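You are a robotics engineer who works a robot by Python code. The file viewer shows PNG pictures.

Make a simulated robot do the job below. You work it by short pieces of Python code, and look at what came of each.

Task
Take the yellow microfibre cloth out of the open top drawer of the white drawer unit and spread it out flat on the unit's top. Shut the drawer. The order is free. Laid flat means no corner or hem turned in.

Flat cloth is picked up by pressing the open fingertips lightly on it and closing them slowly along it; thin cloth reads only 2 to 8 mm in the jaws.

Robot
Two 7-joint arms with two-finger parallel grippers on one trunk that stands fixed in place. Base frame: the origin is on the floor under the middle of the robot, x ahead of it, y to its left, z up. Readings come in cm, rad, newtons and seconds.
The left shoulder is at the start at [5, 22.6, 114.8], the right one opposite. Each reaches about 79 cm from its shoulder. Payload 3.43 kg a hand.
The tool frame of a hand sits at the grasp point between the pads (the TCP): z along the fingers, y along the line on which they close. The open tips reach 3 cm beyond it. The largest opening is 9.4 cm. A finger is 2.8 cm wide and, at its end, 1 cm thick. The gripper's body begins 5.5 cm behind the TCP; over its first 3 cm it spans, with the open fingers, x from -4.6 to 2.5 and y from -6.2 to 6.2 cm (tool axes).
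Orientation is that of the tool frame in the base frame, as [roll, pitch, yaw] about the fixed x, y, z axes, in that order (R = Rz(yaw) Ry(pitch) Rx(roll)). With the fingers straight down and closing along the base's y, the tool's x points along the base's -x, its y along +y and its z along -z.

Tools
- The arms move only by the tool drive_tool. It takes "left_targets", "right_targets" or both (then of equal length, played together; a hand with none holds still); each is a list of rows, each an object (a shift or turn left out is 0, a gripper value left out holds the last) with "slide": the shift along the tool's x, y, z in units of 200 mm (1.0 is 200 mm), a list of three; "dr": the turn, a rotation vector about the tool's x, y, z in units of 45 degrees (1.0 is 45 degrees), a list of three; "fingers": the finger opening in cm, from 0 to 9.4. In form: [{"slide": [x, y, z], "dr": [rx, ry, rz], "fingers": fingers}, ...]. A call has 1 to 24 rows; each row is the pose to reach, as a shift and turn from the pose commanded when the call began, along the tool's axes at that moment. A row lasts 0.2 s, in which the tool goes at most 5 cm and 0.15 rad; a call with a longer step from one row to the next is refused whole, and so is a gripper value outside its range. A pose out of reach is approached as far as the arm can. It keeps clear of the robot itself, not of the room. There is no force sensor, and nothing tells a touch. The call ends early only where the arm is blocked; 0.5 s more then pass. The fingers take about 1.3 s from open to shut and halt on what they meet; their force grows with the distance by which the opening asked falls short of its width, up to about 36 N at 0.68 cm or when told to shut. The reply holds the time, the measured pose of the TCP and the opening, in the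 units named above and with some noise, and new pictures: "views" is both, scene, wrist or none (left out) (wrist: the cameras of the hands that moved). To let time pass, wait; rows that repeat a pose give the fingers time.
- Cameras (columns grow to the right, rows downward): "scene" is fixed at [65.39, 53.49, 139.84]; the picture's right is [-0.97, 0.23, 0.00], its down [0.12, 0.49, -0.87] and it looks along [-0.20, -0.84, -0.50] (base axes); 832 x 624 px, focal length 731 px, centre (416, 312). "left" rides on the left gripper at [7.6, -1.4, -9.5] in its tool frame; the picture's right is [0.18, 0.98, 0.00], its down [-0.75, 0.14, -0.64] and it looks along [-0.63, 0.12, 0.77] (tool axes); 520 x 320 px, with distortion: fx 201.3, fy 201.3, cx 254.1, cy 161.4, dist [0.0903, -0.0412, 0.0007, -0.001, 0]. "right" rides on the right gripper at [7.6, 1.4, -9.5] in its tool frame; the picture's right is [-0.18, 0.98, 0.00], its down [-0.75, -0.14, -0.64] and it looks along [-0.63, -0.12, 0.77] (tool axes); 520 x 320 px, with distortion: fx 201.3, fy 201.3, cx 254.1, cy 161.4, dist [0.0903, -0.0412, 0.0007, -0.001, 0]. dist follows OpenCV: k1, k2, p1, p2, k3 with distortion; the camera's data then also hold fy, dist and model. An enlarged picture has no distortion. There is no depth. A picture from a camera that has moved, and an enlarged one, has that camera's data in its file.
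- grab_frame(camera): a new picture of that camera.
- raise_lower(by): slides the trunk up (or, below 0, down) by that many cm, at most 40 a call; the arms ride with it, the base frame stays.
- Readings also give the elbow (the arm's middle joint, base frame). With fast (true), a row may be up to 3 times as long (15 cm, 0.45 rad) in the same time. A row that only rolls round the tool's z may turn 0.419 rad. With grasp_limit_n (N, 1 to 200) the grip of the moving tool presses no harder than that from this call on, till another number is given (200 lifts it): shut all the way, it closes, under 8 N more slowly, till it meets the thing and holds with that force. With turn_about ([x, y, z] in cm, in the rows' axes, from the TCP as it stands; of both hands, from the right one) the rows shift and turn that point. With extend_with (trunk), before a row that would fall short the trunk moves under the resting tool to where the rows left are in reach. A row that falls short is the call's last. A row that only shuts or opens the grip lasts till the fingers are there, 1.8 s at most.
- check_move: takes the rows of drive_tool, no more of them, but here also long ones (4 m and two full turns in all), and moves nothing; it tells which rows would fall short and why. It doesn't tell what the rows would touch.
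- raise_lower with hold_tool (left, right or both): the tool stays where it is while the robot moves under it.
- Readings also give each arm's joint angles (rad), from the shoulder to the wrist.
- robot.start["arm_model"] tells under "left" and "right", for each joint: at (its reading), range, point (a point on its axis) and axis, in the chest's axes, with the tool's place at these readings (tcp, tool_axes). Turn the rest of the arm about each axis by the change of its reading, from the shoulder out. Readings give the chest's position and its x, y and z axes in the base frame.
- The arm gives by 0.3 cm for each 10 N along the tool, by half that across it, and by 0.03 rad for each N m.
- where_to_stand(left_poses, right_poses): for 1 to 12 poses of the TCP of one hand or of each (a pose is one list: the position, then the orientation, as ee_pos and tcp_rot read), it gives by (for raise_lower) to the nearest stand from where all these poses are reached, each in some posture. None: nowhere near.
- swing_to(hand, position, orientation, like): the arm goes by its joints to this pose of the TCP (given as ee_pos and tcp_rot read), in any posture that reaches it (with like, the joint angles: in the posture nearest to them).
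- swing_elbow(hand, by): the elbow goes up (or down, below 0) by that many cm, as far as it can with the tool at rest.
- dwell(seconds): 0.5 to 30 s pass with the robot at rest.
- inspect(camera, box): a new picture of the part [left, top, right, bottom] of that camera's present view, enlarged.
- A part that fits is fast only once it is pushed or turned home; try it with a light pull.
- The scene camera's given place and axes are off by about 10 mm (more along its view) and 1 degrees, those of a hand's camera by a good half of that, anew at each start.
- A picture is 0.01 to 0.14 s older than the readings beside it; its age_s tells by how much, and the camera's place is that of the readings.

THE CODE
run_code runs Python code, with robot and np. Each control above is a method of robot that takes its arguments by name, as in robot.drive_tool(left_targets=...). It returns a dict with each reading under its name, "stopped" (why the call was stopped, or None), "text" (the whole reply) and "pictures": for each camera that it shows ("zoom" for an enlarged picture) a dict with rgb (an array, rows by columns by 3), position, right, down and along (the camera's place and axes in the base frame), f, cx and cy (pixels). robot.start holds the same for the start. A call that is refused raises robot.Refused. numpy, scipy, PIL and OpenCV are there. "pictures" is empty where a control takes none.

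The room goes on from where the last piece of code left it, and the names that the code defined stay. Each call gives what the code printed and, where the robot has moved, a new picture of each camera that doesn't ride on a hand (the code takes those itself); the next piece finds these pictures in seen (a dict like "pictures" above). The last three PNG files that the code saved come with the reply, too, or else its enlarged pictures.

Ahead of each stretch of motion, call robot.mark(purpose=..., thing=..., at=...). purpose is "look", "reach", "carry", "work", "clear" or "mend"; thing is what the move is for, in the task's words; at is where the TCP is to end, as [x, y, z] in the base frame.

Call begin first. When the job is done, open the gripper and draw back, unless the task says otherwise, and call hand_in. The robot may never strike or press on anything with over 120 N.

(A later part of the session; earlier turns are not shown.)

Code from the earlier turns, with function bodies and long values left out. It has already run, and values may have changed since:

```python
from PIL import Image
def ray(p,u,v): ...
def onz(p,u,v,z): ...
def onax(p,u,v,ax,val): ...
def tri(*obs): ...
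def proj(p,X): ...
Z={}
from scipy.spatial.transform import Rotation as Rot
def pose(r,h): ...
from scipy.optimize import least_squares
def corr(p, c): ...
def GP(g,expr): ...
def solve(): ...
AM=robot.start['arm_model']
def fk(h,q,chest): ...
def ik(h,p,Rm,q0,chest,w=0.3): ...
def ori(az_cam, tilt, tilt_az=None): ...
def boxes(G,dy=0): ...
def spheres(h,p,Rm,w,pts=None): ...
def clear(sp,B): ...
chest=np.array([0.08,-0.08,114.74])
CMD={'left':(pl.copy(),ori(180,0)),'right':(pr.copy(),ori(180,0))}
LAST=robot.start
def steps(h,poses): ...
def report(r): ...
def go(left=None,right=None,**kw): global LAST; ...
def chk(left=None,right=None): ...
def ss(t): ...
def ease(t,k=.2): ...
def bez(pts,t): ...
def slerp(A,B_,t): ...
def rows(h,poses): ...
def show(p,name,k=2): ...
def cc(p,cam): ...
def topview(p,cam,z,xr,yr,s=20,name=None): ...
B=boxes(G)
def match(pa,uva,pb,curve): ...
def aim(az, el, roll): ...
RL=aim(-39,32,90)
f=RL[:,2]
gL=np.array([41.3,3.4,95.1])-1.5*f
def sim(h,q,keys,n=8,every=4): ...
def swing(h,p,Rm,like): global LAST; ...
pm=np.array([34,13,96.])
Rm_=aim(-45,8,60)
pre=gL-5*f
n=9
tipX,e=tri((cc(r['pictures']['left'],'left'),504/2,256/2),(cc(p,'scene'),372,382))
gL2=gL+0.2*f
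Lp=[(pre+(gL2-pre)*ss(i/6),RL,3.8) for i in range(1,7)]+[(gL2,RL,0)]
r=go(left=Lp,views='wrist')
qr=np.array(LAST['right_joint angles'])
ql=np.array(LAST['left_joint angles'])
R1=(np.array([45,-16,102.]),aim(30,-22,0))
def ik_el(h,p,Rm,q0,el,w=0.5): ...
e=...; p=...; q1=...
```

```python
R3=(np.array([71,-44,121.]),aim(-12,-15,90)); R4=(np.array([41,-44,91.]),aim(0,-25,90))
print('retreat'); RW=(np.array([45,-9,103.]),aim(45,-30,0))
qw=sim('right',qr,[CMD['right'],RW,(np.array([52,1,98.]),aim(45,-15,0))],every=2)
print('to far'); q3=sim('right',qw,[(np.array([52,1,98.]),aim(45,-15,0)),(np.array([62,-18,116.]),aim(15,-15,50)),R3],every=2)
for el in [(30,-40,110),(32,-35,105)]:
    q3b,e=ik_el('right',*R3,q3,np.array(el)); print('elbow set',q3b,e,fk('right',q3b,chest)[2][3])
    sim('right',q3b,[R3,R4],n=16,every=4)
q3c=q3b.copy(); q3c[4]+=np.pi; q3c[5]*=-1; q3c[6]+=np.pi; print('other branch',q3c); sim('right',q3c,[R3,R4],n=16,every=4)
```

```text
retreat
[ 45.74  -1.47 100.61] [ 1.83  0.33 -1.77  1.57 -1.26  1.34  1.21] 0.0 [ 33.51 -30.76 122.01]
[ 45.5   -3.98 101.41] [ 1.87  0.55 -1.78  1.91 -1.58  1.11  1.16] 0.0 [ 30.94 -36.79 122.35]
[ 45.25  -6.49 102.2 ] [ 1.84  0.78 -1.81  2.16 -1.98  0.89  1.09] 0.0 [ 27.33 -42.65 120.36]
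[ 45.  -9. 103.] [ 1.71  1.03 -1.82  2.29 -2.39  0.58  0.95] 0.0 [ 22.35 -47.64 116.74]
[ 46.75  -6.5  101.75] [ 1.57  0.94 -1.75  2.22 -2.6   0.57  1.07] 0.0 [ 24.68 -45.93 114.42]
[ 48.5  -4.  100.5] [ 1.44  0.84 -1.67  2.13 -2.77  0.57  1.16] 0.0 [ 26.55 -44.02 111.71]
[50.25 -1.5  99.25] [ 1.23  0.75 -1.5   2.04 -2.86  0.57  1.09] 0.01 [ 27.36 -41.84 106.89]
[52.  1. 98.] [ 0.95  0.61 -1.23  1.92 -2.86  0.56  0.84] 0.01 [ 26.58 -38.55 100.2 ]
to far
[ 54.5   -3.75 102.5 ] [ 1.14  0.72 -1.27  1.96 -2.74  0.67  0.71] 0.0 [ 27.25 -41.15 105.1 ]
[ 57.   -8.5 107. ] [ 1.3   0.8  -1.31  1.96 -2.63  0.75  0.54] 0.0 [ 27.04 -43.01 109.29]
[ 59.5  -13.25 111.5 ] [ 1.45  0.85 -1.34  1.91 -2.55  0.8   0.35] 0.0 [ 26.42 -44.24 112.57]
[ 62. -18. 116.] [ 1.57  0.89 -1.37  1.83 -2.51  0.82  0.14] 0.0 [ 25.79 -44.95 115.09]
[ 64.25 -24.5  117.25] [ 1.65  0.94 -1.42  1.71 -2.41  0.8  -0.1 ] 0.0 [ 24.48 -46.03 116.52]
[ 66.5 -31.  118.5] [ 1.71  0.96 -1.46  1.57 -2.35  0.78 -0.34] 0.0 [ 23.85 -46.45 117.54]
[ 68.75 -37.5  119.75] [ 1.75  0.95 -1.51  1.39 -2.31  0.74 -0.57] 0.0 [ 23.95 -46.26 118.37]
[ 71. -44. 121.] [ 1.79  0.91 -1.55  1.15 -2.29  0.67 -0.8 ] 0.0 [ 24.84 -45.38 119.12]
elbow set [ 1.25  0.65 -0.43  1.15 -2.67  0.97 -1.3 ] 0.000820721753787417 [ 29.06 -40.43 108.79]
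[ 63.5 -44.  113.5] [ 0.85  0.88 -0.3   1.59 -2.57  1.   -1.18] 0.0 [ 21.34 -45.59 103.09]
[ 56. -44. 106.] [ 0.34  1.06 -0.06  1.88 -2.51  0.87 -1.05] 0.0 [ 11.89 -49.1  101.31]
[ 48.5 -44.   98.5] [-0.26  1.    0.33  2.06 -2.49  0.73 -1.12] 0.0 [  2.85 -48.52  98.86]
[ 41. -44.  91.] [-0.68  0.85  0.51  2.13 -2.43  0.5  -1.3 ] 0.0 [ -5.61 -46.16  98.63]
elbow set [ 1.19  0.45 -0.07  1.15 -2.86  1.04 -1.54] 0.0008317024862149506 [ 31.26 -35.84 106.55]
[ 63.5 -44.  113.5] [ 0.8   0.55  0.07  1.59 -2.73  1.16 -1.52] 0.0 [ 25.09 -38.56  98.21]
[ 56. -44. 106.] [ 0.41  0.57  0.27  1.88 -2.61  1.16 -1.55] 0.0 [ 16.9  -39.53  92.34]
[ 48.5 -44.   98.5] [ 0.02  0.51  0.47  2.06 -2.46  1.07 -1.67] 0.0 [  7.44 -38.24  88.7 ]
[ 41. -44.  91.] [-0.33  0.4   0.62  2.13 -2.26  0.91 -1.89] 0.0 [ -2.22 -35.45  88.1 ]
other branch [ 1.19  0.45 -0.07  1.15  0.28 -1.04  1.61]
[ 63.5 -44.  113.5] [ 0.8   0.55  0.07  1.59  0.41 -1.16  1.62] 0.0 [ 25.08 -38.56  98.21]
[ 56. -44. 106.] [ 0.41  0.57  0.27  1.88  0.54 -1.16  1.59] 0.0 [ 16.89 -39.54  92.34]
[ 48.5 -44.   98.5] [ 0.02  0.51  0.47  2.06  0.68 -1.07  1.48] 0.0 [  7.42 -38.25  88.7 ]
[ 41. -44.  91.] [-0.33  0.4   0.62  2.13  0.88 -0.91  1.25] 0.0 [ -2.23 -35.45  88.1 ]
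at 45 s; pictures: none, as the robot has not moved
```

```python
RW=(np.array([47,-10,107.]),aim(55,-35,0)); LH=(np.array([55,4,129.]),aim(10,-50,90))
pR,RR=CMD['right']; pL,RL_=CMD['left']; Lp=[(pL,RL_)]; Rp=[(pR,RR,3.8)]
for i in range(1,24):
    s=ease(i/15); Rp.append((bez([pR,pR+np.array([2,-2,6]),RW[0]],s),slerp(RR,RW[1],s),3.8))
    s=ease((i-4)/19); Lp.append((bez([pL,(49,5,103),LH[0]],s),aim(-39+49*s,32-82*s,90)))
print(steps('left',Lp),steps('right',Rp)); chk(Lp,Rp)
qa_,qb_=ql.copy(),qr.copy()
for i,(a_,b_) in enumerate(zip(Lp,Rp)):
    qa_,e1=ik('left',a_[0],a_[1],qa_,chest); qb_,e2=ik('right',b_[0],b_[1],qb_,chest)
    sa=spheres('left',a_[0],a_[1],.3,fk('left',qa_,chest)[2]); sb=spheres('right',b_[0],b_[1],3.8,fk('right',qb_,chest)[2])
    dm=min((np.linalg.norm(x[1]-y[1])-x[2]-y[2],x[0],y[0]) for x in sa for y in sb)
    if i%2==1 or i<5: print(i,round(dm[0],1),dm[1:],qa_,qb_,fk('right',qb_,chest)[2][3],clear(sa,B)[0])
```

```text
(np.float64(3.15), 0.11) (np.float64(1.35), 0.144)
every row is in reach
0 1.9 ('tip', 'tip') [ 0.87  0.67 -1.85  1.86 -1.7  -1.25  0.83] [ 1.75  0.12 -1.77  1.16 -1.    1.59  1.26] [ 35.04 -24.46 119.83] (('body', 'near'), 2.5)
1 2.0 ('tip', 'tip') [ 0.87  0.67 -1.85  1.86 -1.7  -1.25  0.83] [ 1.76  0.13 -1.77  1.18 -1.01  1.58  1.25] [ 35.   -24.69 120.02] (('body', 'near'), 2.5)
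2 2.4 ('tip', 'tip') [ 0.87  0.67 -1.85  1.86 -1.7  -1.25  0.83] [ 1.78  0.16 -1.76  1.23 -1.04  1.55  1.23] [ 34.84 -25.42 120.55] (('body', 'near'), 2.5)
3 3.0 ('tip', 'tip') [ 0.87  0.67 -1.85  1.86 -1.7  -1.25  0.83] [ 1.8   0.2  -1.75  1.31 -1.1   1.49  1.18] [ 34.52 -26.72 121.33] (('body', 'near'), 2.5)
4 3.9 ('tip', 'tip') [ 0.87  0.67 -1.85  1.86 -1.7  -1.25  0.83] [ 1.83  0.26 -1.74  1.41 -1.16  1.43  1.13] [ 34.06 -28.43 122.07] (('body', 'near'), 2.5)
5 4.6 ('tip', 'tip') [ 0.87  0.68 -1.85  1.87 -1.68 -1.24  0.82] [ 1.85  0.32 -1.73  1.51 -1.23  1.36  1.08] [ 33.49 -30.27 122.59] (('body', 'near'), 2.6)
7 4.9 ('tip', 'tip') [ 0.9   0.71 -1.81  1.97 -1.51 -1.16  0.69] [ 1.87  0.46 -1.71  1.7  -1.38  1.22  0.97] [ 32.01 -34.29 122.88] (('body', 'near'), 3.5)
9 4.1 ('tip', 'tip') [ 0.98  0.74 -1.75  2.13 -1.12 -1.11  0.4 ] [ 1.87  0.62 -1.69  1.88 -1.53  1.07  0.83] [ 29.92 -38.62 122.12] (('body', 'near'), 6.6)
11 5.1 ('tip', 'tip') [ 1.13  0.72 -1.68  2.25 -0.63 -1.19  0.13] [ 1.83  0.8  -1.68  2.01 -1.64  0.89  0.63] [ 27.04 -42.96 120.38] (('body', 'near'), 11.0)
13 8.0 ('tip', 'tip') [ 1.3   0.65 -1.55  2.29 -0.14 -1.35 -0.06] [ 1.77  0.97 -1.66  2.09 -1.66  0.7   0.34] [ 23.63 -46.52 118.29] (('body', 'front'), 16.2)
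15 9.7 ('box', 'tip') [ 1.46  0.55 -1.39  2.2   0.3  -1.52 -0.18] [ 1.74  1.03 -1.66  2.1  -1.62  0.63  0.19] [ 22.27 -47.62 117.5 ] (('body', 'front'), 22.1)
17 11.6 ('box', 'cam') [ 1.6   0.43 -1.24  1.99  0.65 -1.68 -0.28] [ 1.74  1.03 -1.66  2.1  -1.62  0.63  0.19] [ 22.27 -47.62 117.5 ] (('tip', 'wallX'), 25.5)
19 12.1 ('box', 'cam') [ 1.75  0.29 -1.14  1.67  0.87 -1.82 -0.38] [ 1.74  1.03 -1.66  2.1  -1.62  0.63  0.19] [ 22.27 -47.62 117.5 ] (('tip', 'wallX'), 23.9)
21 14.8 ('body', 'cam') [ 1.88  0.15 -1.09  1.33  0.98 -1.91 -0.48] [ 1.74  1.03 -1.66  2.1  -1.62  0.63  0.19] [ 22.27 -47.62 117.5 ] (('tip', 'wallX'), 22.7)
23 15.9 ('body', 'cam') [ 1.93  0.1  -1.08  1.18  1.01 -1.93 -0.53] [ 1.74  1.03 -1.66  2.1  -1.62  0.63  0.19] [ 22.27 -47.62 117.5 ] (('tip', 'wallX'), 22.4)
at 45 s; pictures: scene
```

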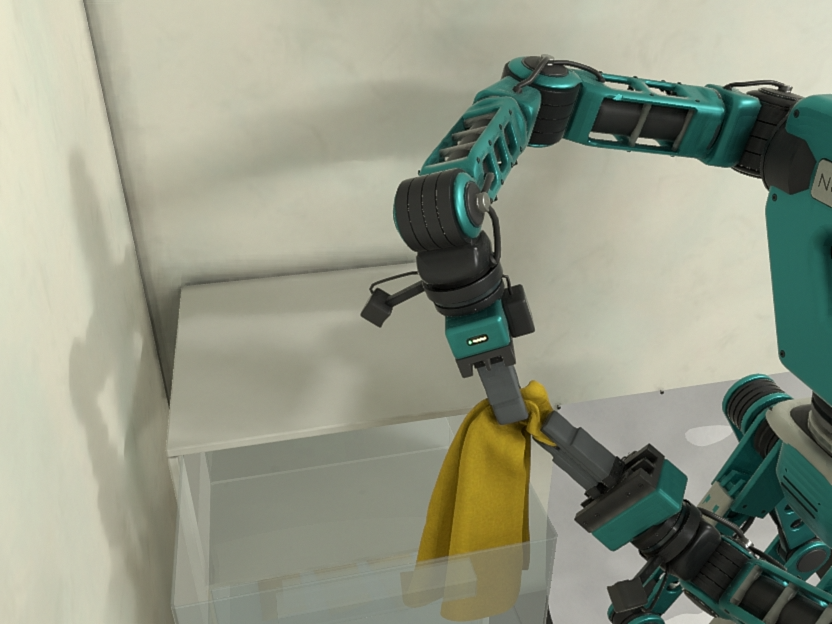

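```python
RW=(np.array([47.5,-6,108.]),aim(45,-47,0)); LH=(np.array([57,7,130.]),aim(5,-38,90))
Lp=[(pL,RL_)]; Rp=[(pR,RR,3.8)]
for i in range(1,24):
    s=ease(i/13); Rp.append((bez([pR,pR+np.array([2,-3,4]),RW[0]],s),slerp(RR,RW[1],s),3.8))
    s=ease((i-3)/20); Lp.append((bez([pL,(51,11,101),LH[0]],s),aim(-39+44*s,32-70*s,90)))
print(steps('left',Lp),steps('right',Rp)); chk(Lp,Rp)
qa_,qb_=ql.copy(),qr.copy()
for i,(a_,b_) in enumerate(zip(Lp,Rp)):
    qa_,e1=ik('left',a_[0],a_[1],qa_,chest); qb_,e2=ik('right',b_[0],b_[1],qb_,chest)
    sa=spheres('left',a_[0],a_[1],.3,fk('left',qa_,chest)[2]); sb=spheres('right',b_[0],b_[1],3.8,fk('right',qb_,chest)[2])
    dm=min((np.linalg.norm(x[1]-y[1])-x[2]-y[2],x[0],y[0]) for x in sa for y in sb)
    if i%2==1: print(i,round(dm[0],1),dm[1:],a_[0],qa_,qb_,fk('right',qb_,chest)[2][3],clear(sa,B)[0])
```

```text
(np.float64(3.31), 0.09) (np.float64(1.08), 0.142)
every row is in reach
1 2.0 ('tip', 'tip') [40.44  4.09 94.41] [ 0.87  0.67 -1.85  1.86 -1.7  -1.25  0.83] [ 1.76  0.13 -1.77  1.18 -1.01  1.58  1.25] [ 34.99 -24.72 120.04] (('body', 'near'), 2.5)
3 3.1 ('tip', 'tip') [40.44  4.09 94.41] [ 0.87  0.67 -1.85  1.86 -1.7  -1.25  0.83] [ 1.81  0.21 -1.76  1.33 -1.11  1.49  1.17] [ 34.47 -26.91 121.46] (('body', 'near'), 2.5)
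5 4.4 ('tip', 'tip') [41.1   4.51 94.84] [ 0.88  0.7  -1.84  1.9  -1.64 -1.21  0.8 ] [ 1.86  0.31 -1.74  1.52 -1.25  1.37  1.06] [ 33.45 -30.17 122.82] (('body', 'near'), 2.6)
7 4.7 ('tip', 'tip') [43.01  5.65 96.41] [ 0.93  0.76 -1.8   2.   -1.44 -1.13  0.67] [ 1.89  0.44 -1.73  1.7  -1.4   1.25  0.96] [ 32.07 -33.71 123.45] (('body', 'near'), 4.1)
9 5.8 ('tip', 'tip') [45.44  6.87 99.11] [ 1.02  0.81 -1.74  2.13 -1.1  -1.07  0.45] [ 1.91  0.57 -1.72  1.86 -1.55  1.11  0.83] [ 30.29 -37.44 123.25] (('body', 'near'), 7.2)
11 7.5 ('tip', 'tip') [ 47.72   7.74 102.5 ] [ 1.17  0.83 -1.69  2.23 -0.67 -1.09  0.22] [ 1.9   0.71 -1.7   1.99 -1.68  0.97  0.68] [ 28.13 -41.04 122.28] (('body', 'near'), 11.2)
13 9.3 ('tip', 'tip') [ 49.86   8.27 106.6 ] [ 1.35  0.8  -1.62  2.27 -0.21 -1.18  0.04] [ 1.89  0.77 -1.69  2.04 -1.72  0.9   0.6 ] [ 27.15 -42.42 121.71] (('body', 'front'), 16.2)
15 9.1 ('box', 'fing') [ 51.86   8.47 111.4 ] [ 1.54  0.73 -1.52  2.21  0.23 -1.3  -0.1 ] [ 1.89  0.77 -1.69  2.04 -1.72  0.9   0.6 ] [ 27.15 -42.42 121.71] (('body', 'front'), 22.0)
17 9.7 ('box', 'cam') [ 53.72   8.32 116.9 ] [ 1.7   0.63 -1.41  2.05  0.6  -1.42 -0.23] [ 1.89  0.77 -1.69  2.04 -1.72  0.9   0.6 ] [ 27.15 -42.42 121.71] (('tip', 'wallX'), 23.3)
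19 9.4 ('box', 'cam') [ 55.43   7.83 123.1 ] [ 1.84  0.48 -1.32  1.78  0.88 -1.56 -0.37] [ 1.89  0.77 -1.69  2.04 -1.72  0.9   0.6 ] [ 27.15 -42.42 121.71] (('tip', 'wallX'), 21.7)
21 11.8 ('body', 'cam') [ 56.62   7.24 128.21] [ 1.95  0.35 -1.27  1.49  1.01 -1.66 -0.48] [ 1.89  0.77 -1.69  2.04 -1.72  0.9   0.6 ] [ 27.15 -42.42 121.71] (('tip', 'wallX'), 20.5)
23 12.7 ('body', 'cam') [ 57.   7. 130.] [ 1.99  0.29 -1.26  1.37  1.05 -1.69 -0.53] [ 1.89  0.77 -1.69  2.04 -1.72  0.9   0.6 ] [ 27.15 -42.42 121.71] (('tip', 'wallX'), 20.2)
at 45 s; pictures: scene
```

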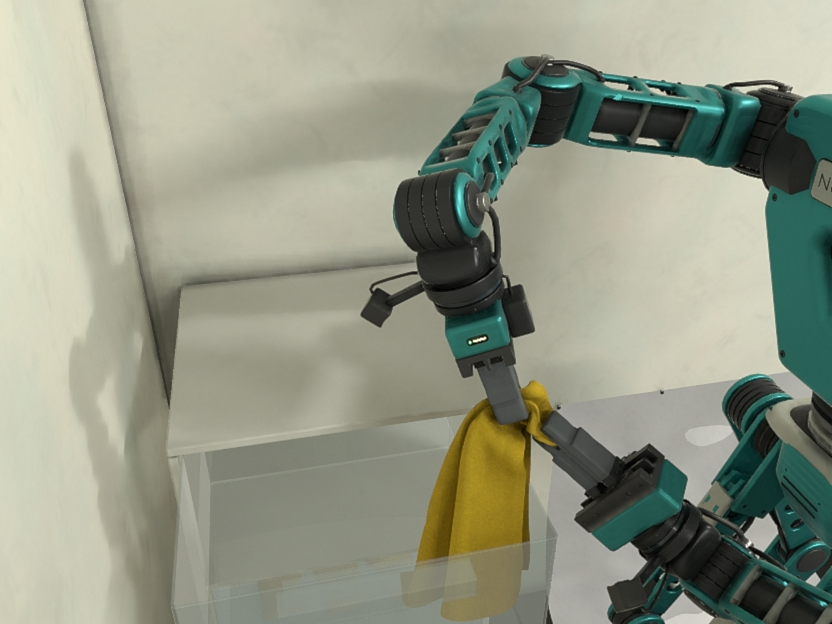

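```python
LH=(np.array([57,5.5,130.]),aim(5,-38,90)); Lp=[(pL,RL_)]
for i in range(1,24):
    s=ease((i-3)/20); Lp.append((bez([pL,(52,6,101),LH[0]],s),aim(-39+44*s,32-70*s,90)))
robot.mark(purpose='carry',thing='yellow microfibre cloth',at=[57,5.5,130])
r=go(Lp,Rp,views='wrist'); show(r['pictures']['left'],'l12'); show(r['pictures']['right'],'r12')
```

```text
t 50.8 stopped None chest [-0.02, -0.02, 114.94]
left [ 57.04   5.44 130.11] err [ 0.04 -0.06  0.11] roterr [-0.0, 0.002, 0.001] w 0.29 elbow [32.78, 27.63, 126.17] q [1.925, 0.222, -1.152, 1.34, 0.942, -1.747, -0.553]
right [ 47.48  -5.86 108.12] err [-0.02  0.14  0.12] roterr [-0.001, -0.002, -0.002] w 3.76 elbow [27.33, -42.35, 122.26] q [1.897, 0.773, -1.707, 2.037, -1.721, 0.895, 0.604]
at 51 s; pictures: scene, l12.png, r12.png
```

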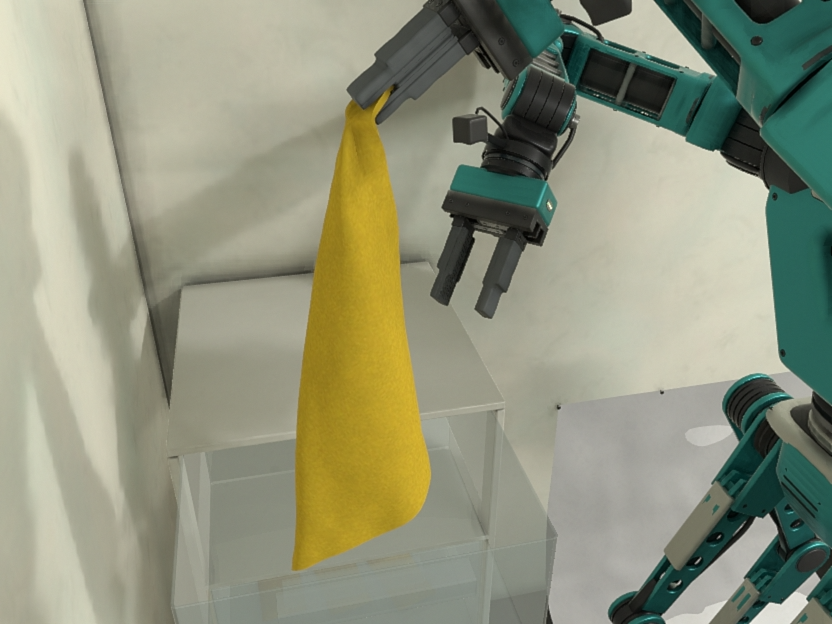

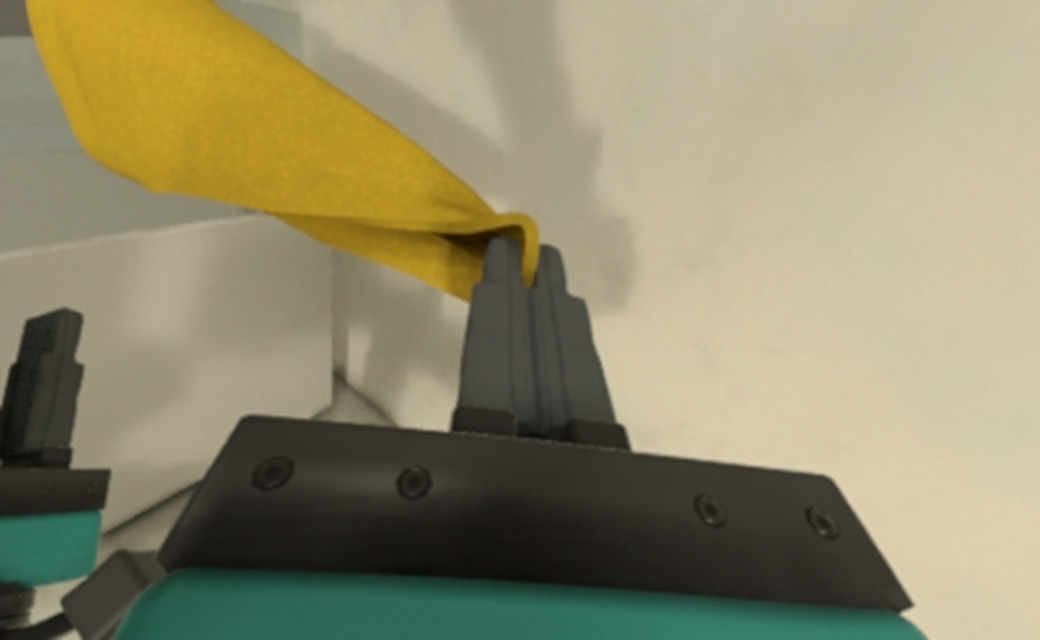

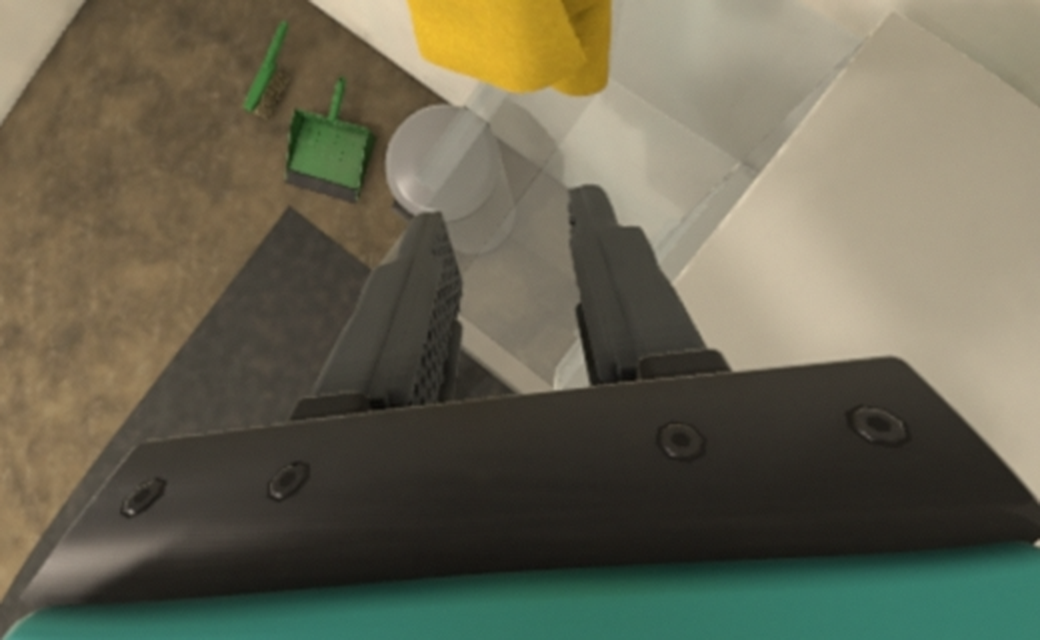

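```python
import time; time.sleep(2)
p=robot.inspect(camera='right',box=[185,0,325,70])['pictures']['zoom']; Z['t']=p; show(p,'t',3)
p=robot.inspect(camera='left',box=[0,0,280,170])['pictures']['zoom']; Z['u']=p; show(p,'u',3)
p=robot.inspect(camera='scene',box=[200,300,520,590])['pictures']['zoom']; Z['v']=p; show(p,'v',1)
```

```text
at 56 s; pictures: t.png, u.png, v.png
```

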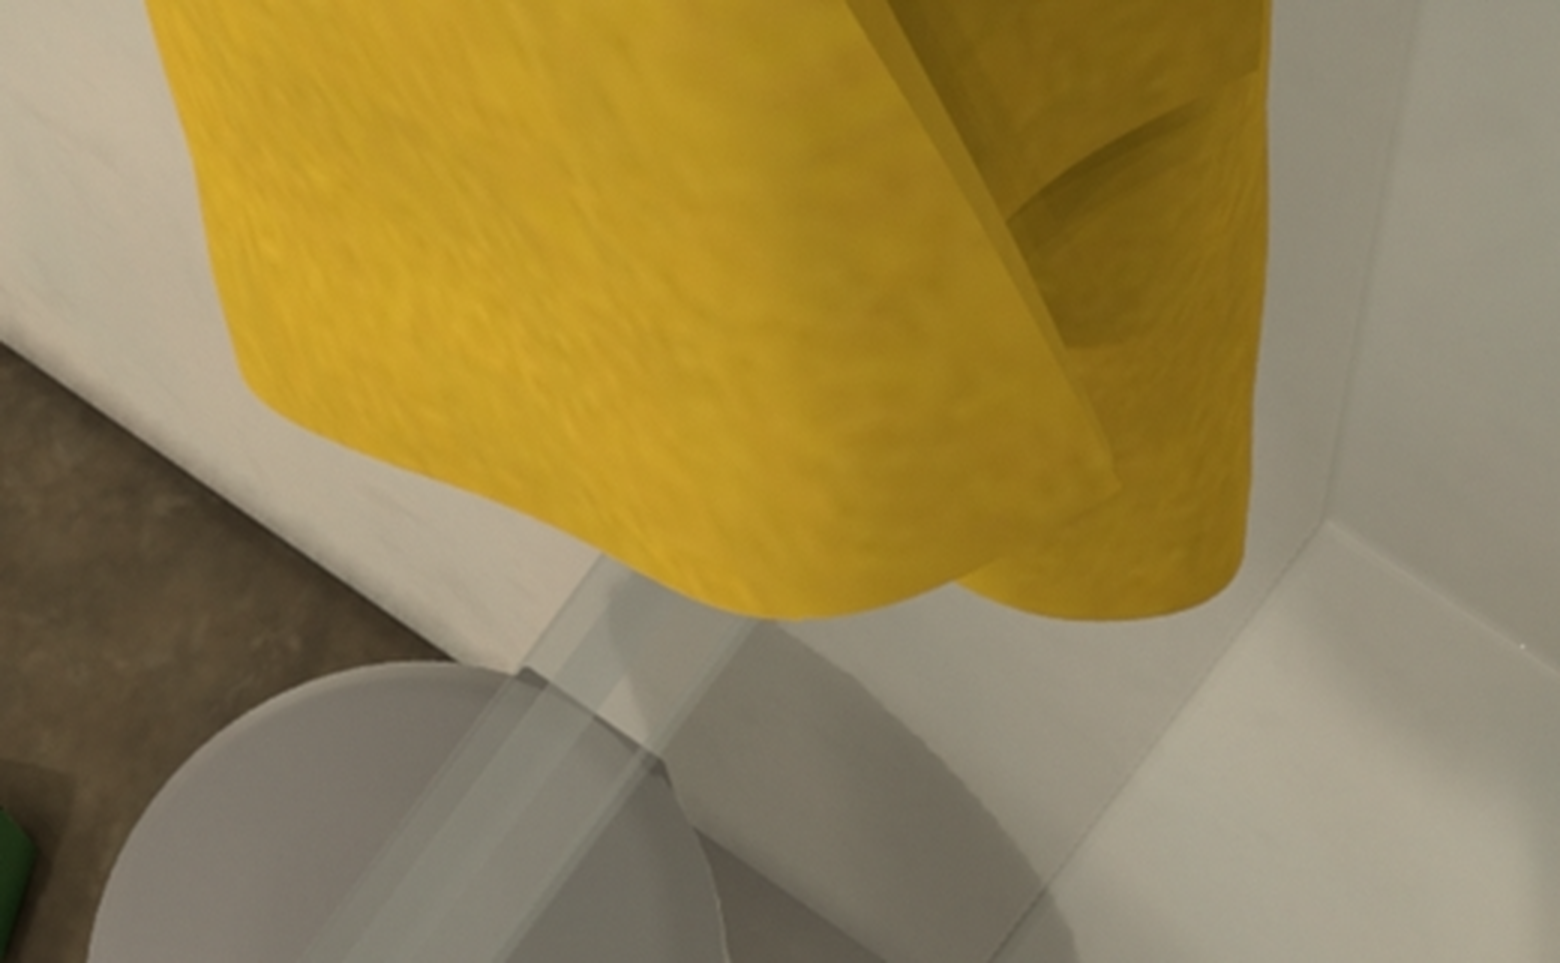

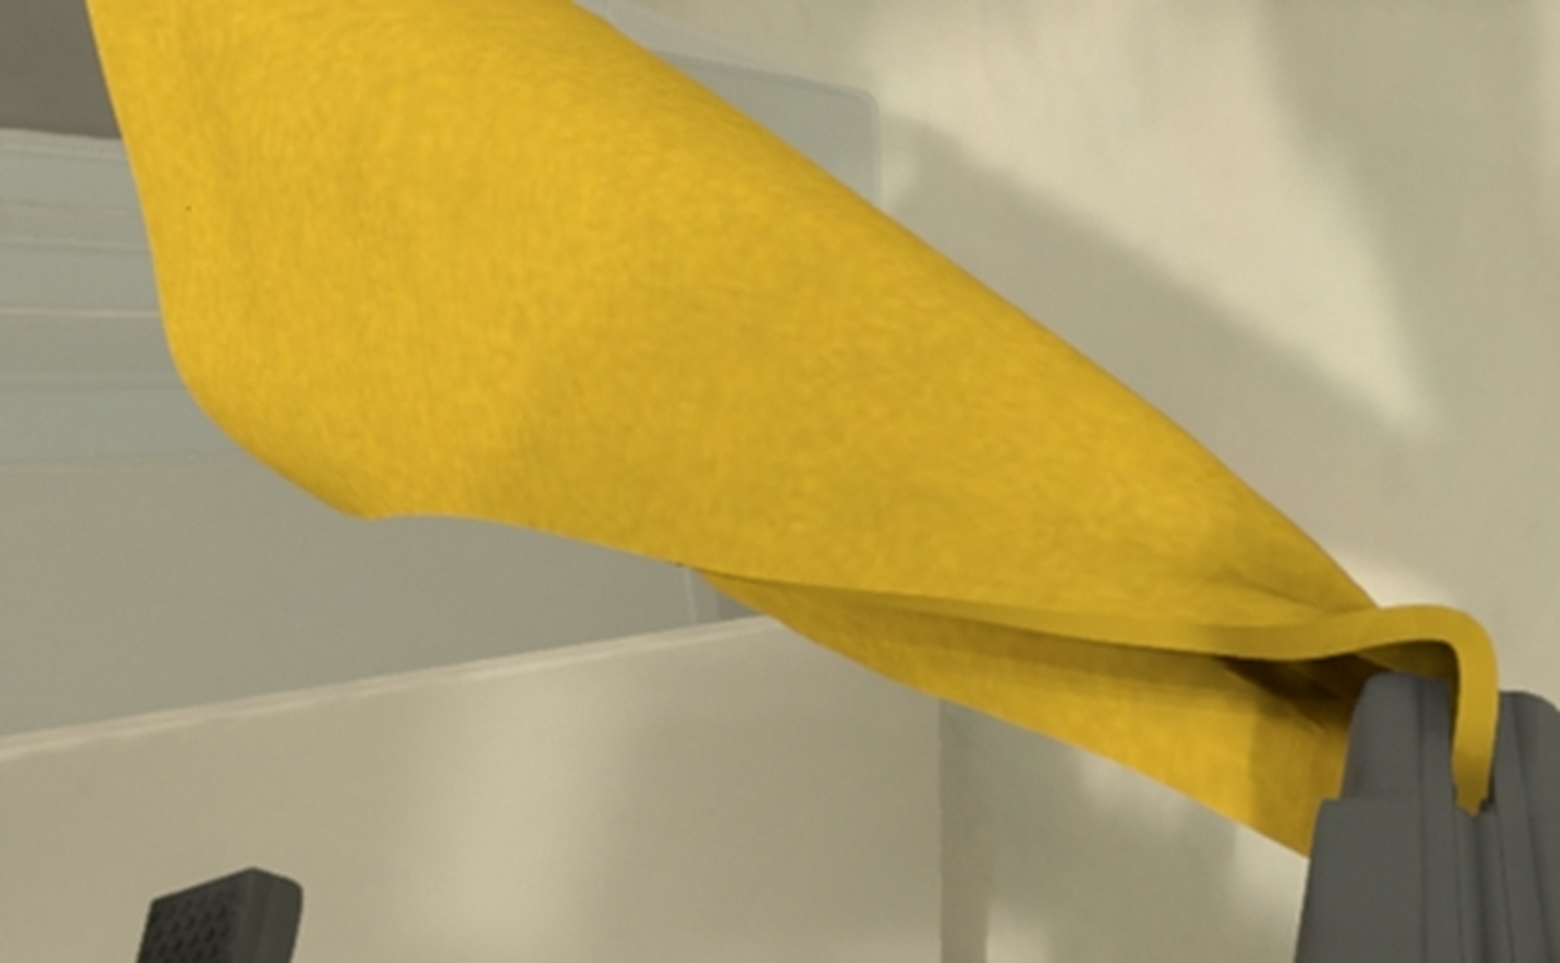

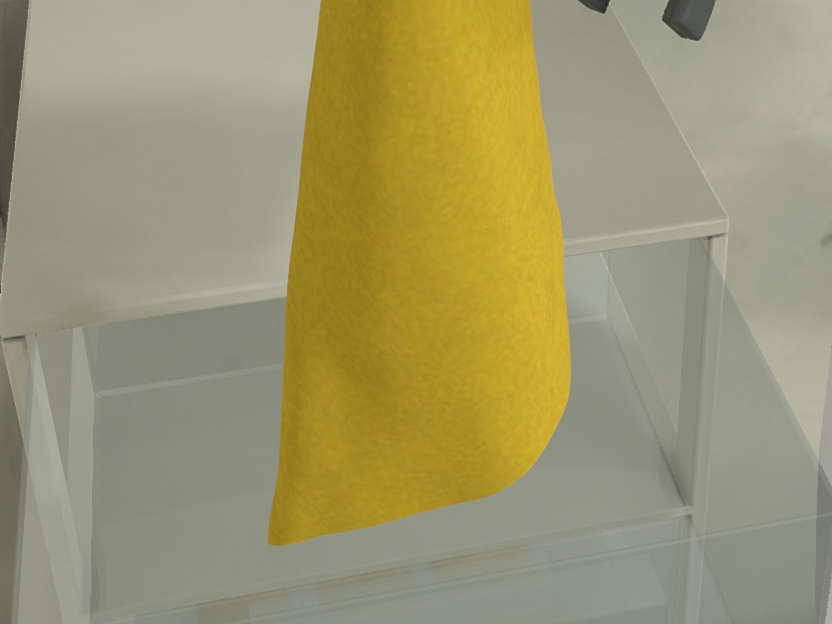

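```python
T,U,V=cc(Z['t'],'right'),cc(Z['u'],'left'),cc(Z['v'],'scene')
pL,RL_=pose(LAST,'left'); apex=pL+3.3*RL_[:,2]; print('apex',apex,'cams',T['position'],U['position'])
X,e=tri((T,1120/3,490/3),(U,370/3,518/3)); print('FF',X,e,np.linalg.norm(X-apex))
X,e=tri((T,243/3,385/3),(V,270,543)); print('fold bottom',X,e,np.linalg.norm(X-apex))
def onsph(p,u,v,Rr):
    o,d=ray(p,u,v); b_=d@(o-apex); c_=(o-apex)@(o-apex)-Rr**2; return o+d*(-b_+np.sqrt(b_*b_-c_))
for uv in [(1260,70),(1130,130),(1010,220),(1240,580),(1100,620),(960,582),(790,618),(500,500)]:
    print(uv,[onsph(T,uv[0]/3,uv[1]/3,R_) for R_ in(29,32,36,41)])
for uv in [(705,575),(880,675),(1100,755),(1305,857)]:
    o,d=ray(U,uv[0]/3,uv[1]/3); print(uv,[(o+d*t).round(1) for t in(20,30,40)])
hemU=[(370,518),(450,516),(560,538),(700,568),(850,592),(1000,625)]
for uv in [(1060,350),(1005,225),(930,90)]: print(match(T,(uv[0]/3,uv[1]/3),U,[(a_/3,b_/3) for a_,b_ in hemU]))
botU=[(370,518),(300,485),(230,435),(180,370),(150,230),(120,130),(88,0)]
for uv in [(1000,560),(900,598),(790,618),(680,595)]: print(match(T,(uv[0]/3,uv[1]/3),U,[(a_/3,b_/3) for a_,b_ in botU]))
p=robot.inspect(camera='right',box=[255,0,315,50])['pictures']['zoom']; Z['w']=p
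im=p['rgb'].astype(float); gch=im[...,0]; lo,hi=np.percentile(gch,[1,99]); Image.fromarray(np.clip((gch-lo)/(hi-lo)*255,0,255).astype(np.uint8)).resize((1560,963),Image.LANCZOS).save('w.png')
```

```text
apex [ 59.63   5.67 128.07] cams [ 47.16  -7.59 118.51] [ 47.64  12.49 134.29]
FF [ 56.11  -0.89 101.11] [0.52, 0.52] 27.97130858889475
fold bottom [62.08 11.63 92.45] [5.23, 5.23] 36.201769748238824
(1260, 70) [array([61.08,  0.82, 99.52]), array([63.31,  2.17, 96.48]), array([66.07,  3.85, 92.7 ]), array([69.34,  5.82, 88.24])]
(1130, 130) [array([60.18,  1.5 , 99.38]), array([62.28,  2.96, 96.3 ]), array([64.89,  4.78, 92.47]), array([67.96,  6.93, 87.95])]
(1010, 220) [array([59.04,  1.91, 99.32]), array([60.99,  3.47, 96.18]), array([63.4 ,  5.4 , 92.27]), array([66.26,  7.69, 87.66])]
(1240, 580) [array([ 57.09,  -1.91, 100.2 ]), array([58.96, -0.85, 96.75]), array([61.27,  0.48, 92.49]), array([63.99,  2.03, 87.47])]
(1100, 620) [array([ 56.27,  -1.14, 100.08]), array([57.98,  0.08, 96.61]), array([60.11,  1.58, 92.31]), array([62.61,  3.35, 87.25])]
(960, 582) [array([56.01,  0.11, 99.84]), array([57.64,  1.53, 96.4 ]), array([59.65,  3.28, 92.15]), array([62.03,  5.35, 87.14])]
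(790, 618) [array([54.99,  1.13, 99.81]), array([56.43,  2.74, 96.37]), array([58.22,  4.72, 92.11]), array([60.32,  7.06, 87.1 ])]
(500, 500) [array([54.53,  4.01, 99.57]), array([55.8 ,  6.01, 96.3 ]), array([57.38,  8.49, 92.25]), array([59.24, 11.42, 87.48])]
(705, 575) [array([ 55.3,   4.7, 117.5]), array([ 59.1,   0.7, 109.2]), array([ 62.9,  -3.2, 100.8])]
(880, 675) [array([ 56.9,   3.4, 119.1]), array([ 61.6,  -1.1, 111.5]), array([ 66.2,  -5.7, 103.9])]
(1100, 755) [array([ 59.4,   2.5, 121.5]), array([ 65.2,  -2.5, 115.2]), array([ 71.1,  -7.5, 108.8])]
(1305, 857) [array([ 61.3,   1.5, 124.7]), array([ 68.2,  -4. , 120. ]), array([ 75. ,  -9.5, 115.2])]
(array([ 56.75,  -0.36, 102.06]), 0.0, array([148., 172.]))
(array([ 56.62,   0.03, 103.13]), 0.01, array([151., 172.]))
(array([ 56.41,   0.44, 104.24]), 0.0, array([154., 173.]))
(array([ 55.62,  -0.61, 101.23]), 0.03, array([123., 173.]))
(array([ 55.02,  -0.14, 101.19]), 0.01, array([110., 167.]))
(array([ 54.4 ,   0.47, 101.22]), 0.0, array([ 95., 158.]))
(array([ 53.93,   1.13, 101.58]), 0.0, array([ 84., 150.]))
at 60 s; pictures: w.png
```

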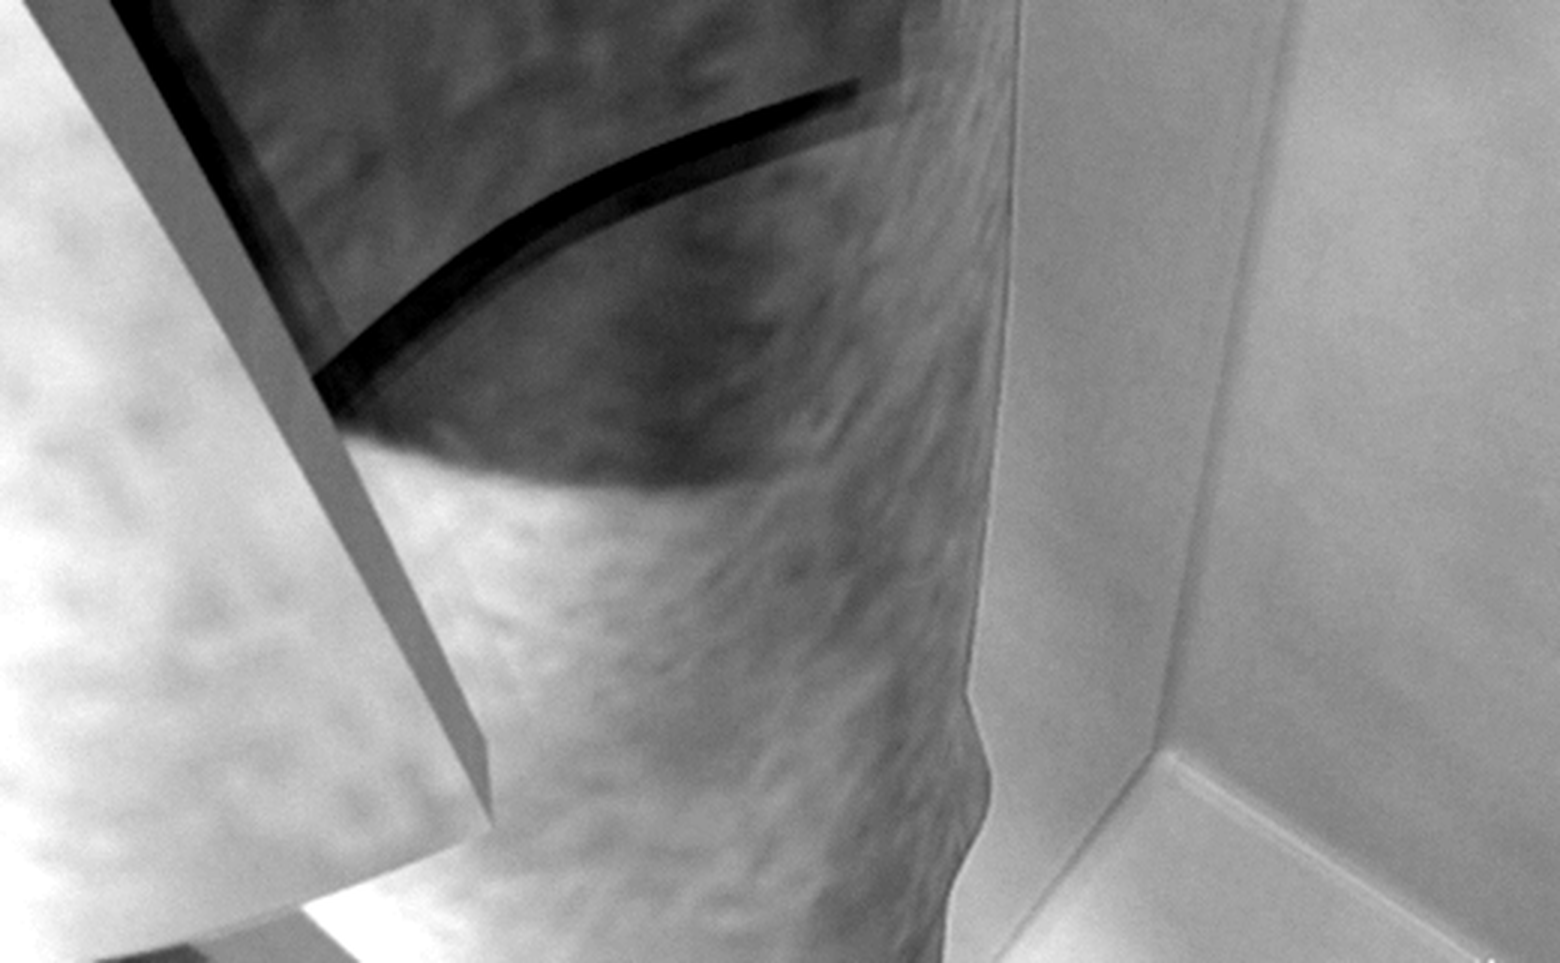

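```python
def ymask(rgb):
    a_=rgb.astype(int); return (a_[...,0]-a_[...,2]>60)&(a_[...,1]-a_[...,2]>40)
for i in range(10):
    r=robot.grab_frame(camera='scene'); m_=ymask(r['pictures']['scene']['rgb']); xs=np.where(m_[480])[0]
    r2=robot.grab_frame(camera='right'); m2=ymask(r2['pictures']['right']['rgb']); x2=np.where(m2[10])[0]
    print(r['time_s'],xs.min(),xs.max(),np.where(m_.any(1))[0].max(),'|',x2.min(),x2.max(),np.where(m2[:,200:320].any(1))[0].max())
```

```text
Traceback (most recent call last):
  File "code39", line 7, in <module>
    print(r['time_s'],xs.min(),xs.max(),np.where(m_.any(1))[0].max(),'|',x2.min(),x2.max(),np.where(m2[:,200:320].any(1))[0].max())
          ~^^^^^^^^^^
KeyError: 'time_s'
at 60 s; pictures: none, as the robot has not moved
```

```python
for i in range(8):
    r=robot.grab_frame(camera='scene'); m_=ymask(r['pictures']['scene']['rgb']); xs=np.where(m_[480])[0]
    r2=robot.grab_frame(camera='right'); m2=ymask(r2['pictures']['right']['rgb']); x2=np.where(m2[10,190:330])[0]+190
    print(xs.min(),xs.max(),np.where(m_.any(1))[0].max(),'|',x2.min(),x2.max(),np.where(m2[:80,250:320].any(1))[0].max())
```

```text
296 430 553 | 197 296 56
296 430 553 | 197 296 56
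296 430 553 | 197 296 57
296 430 553 | 197 296 57
296 430 553 | 197 296 57
296 430 553 | 197 296 56
296 430 553 | 197 296 57
296 430 553 | 197 296 57
at 60 s; pictures: none, as the robot has not moved
```

```python
p=robot.inspect(camera='right',box=[185,0,325,70])['pictures']['zoom']; Z['t']=p; show(p,'t',3)
p=robot.inspect(camera='left',box=[0,0,280,170])['pictures']['zoom']; Z['u']=p; show(p,'u',3)
p=robot.inspect(camera='scene',box=[100,60,620,600])['pictures']['zoom']; Z['v']=p; show(p,'v',1)
```

```text
at 60 s; pictures: t.png, u.png, v.png
```

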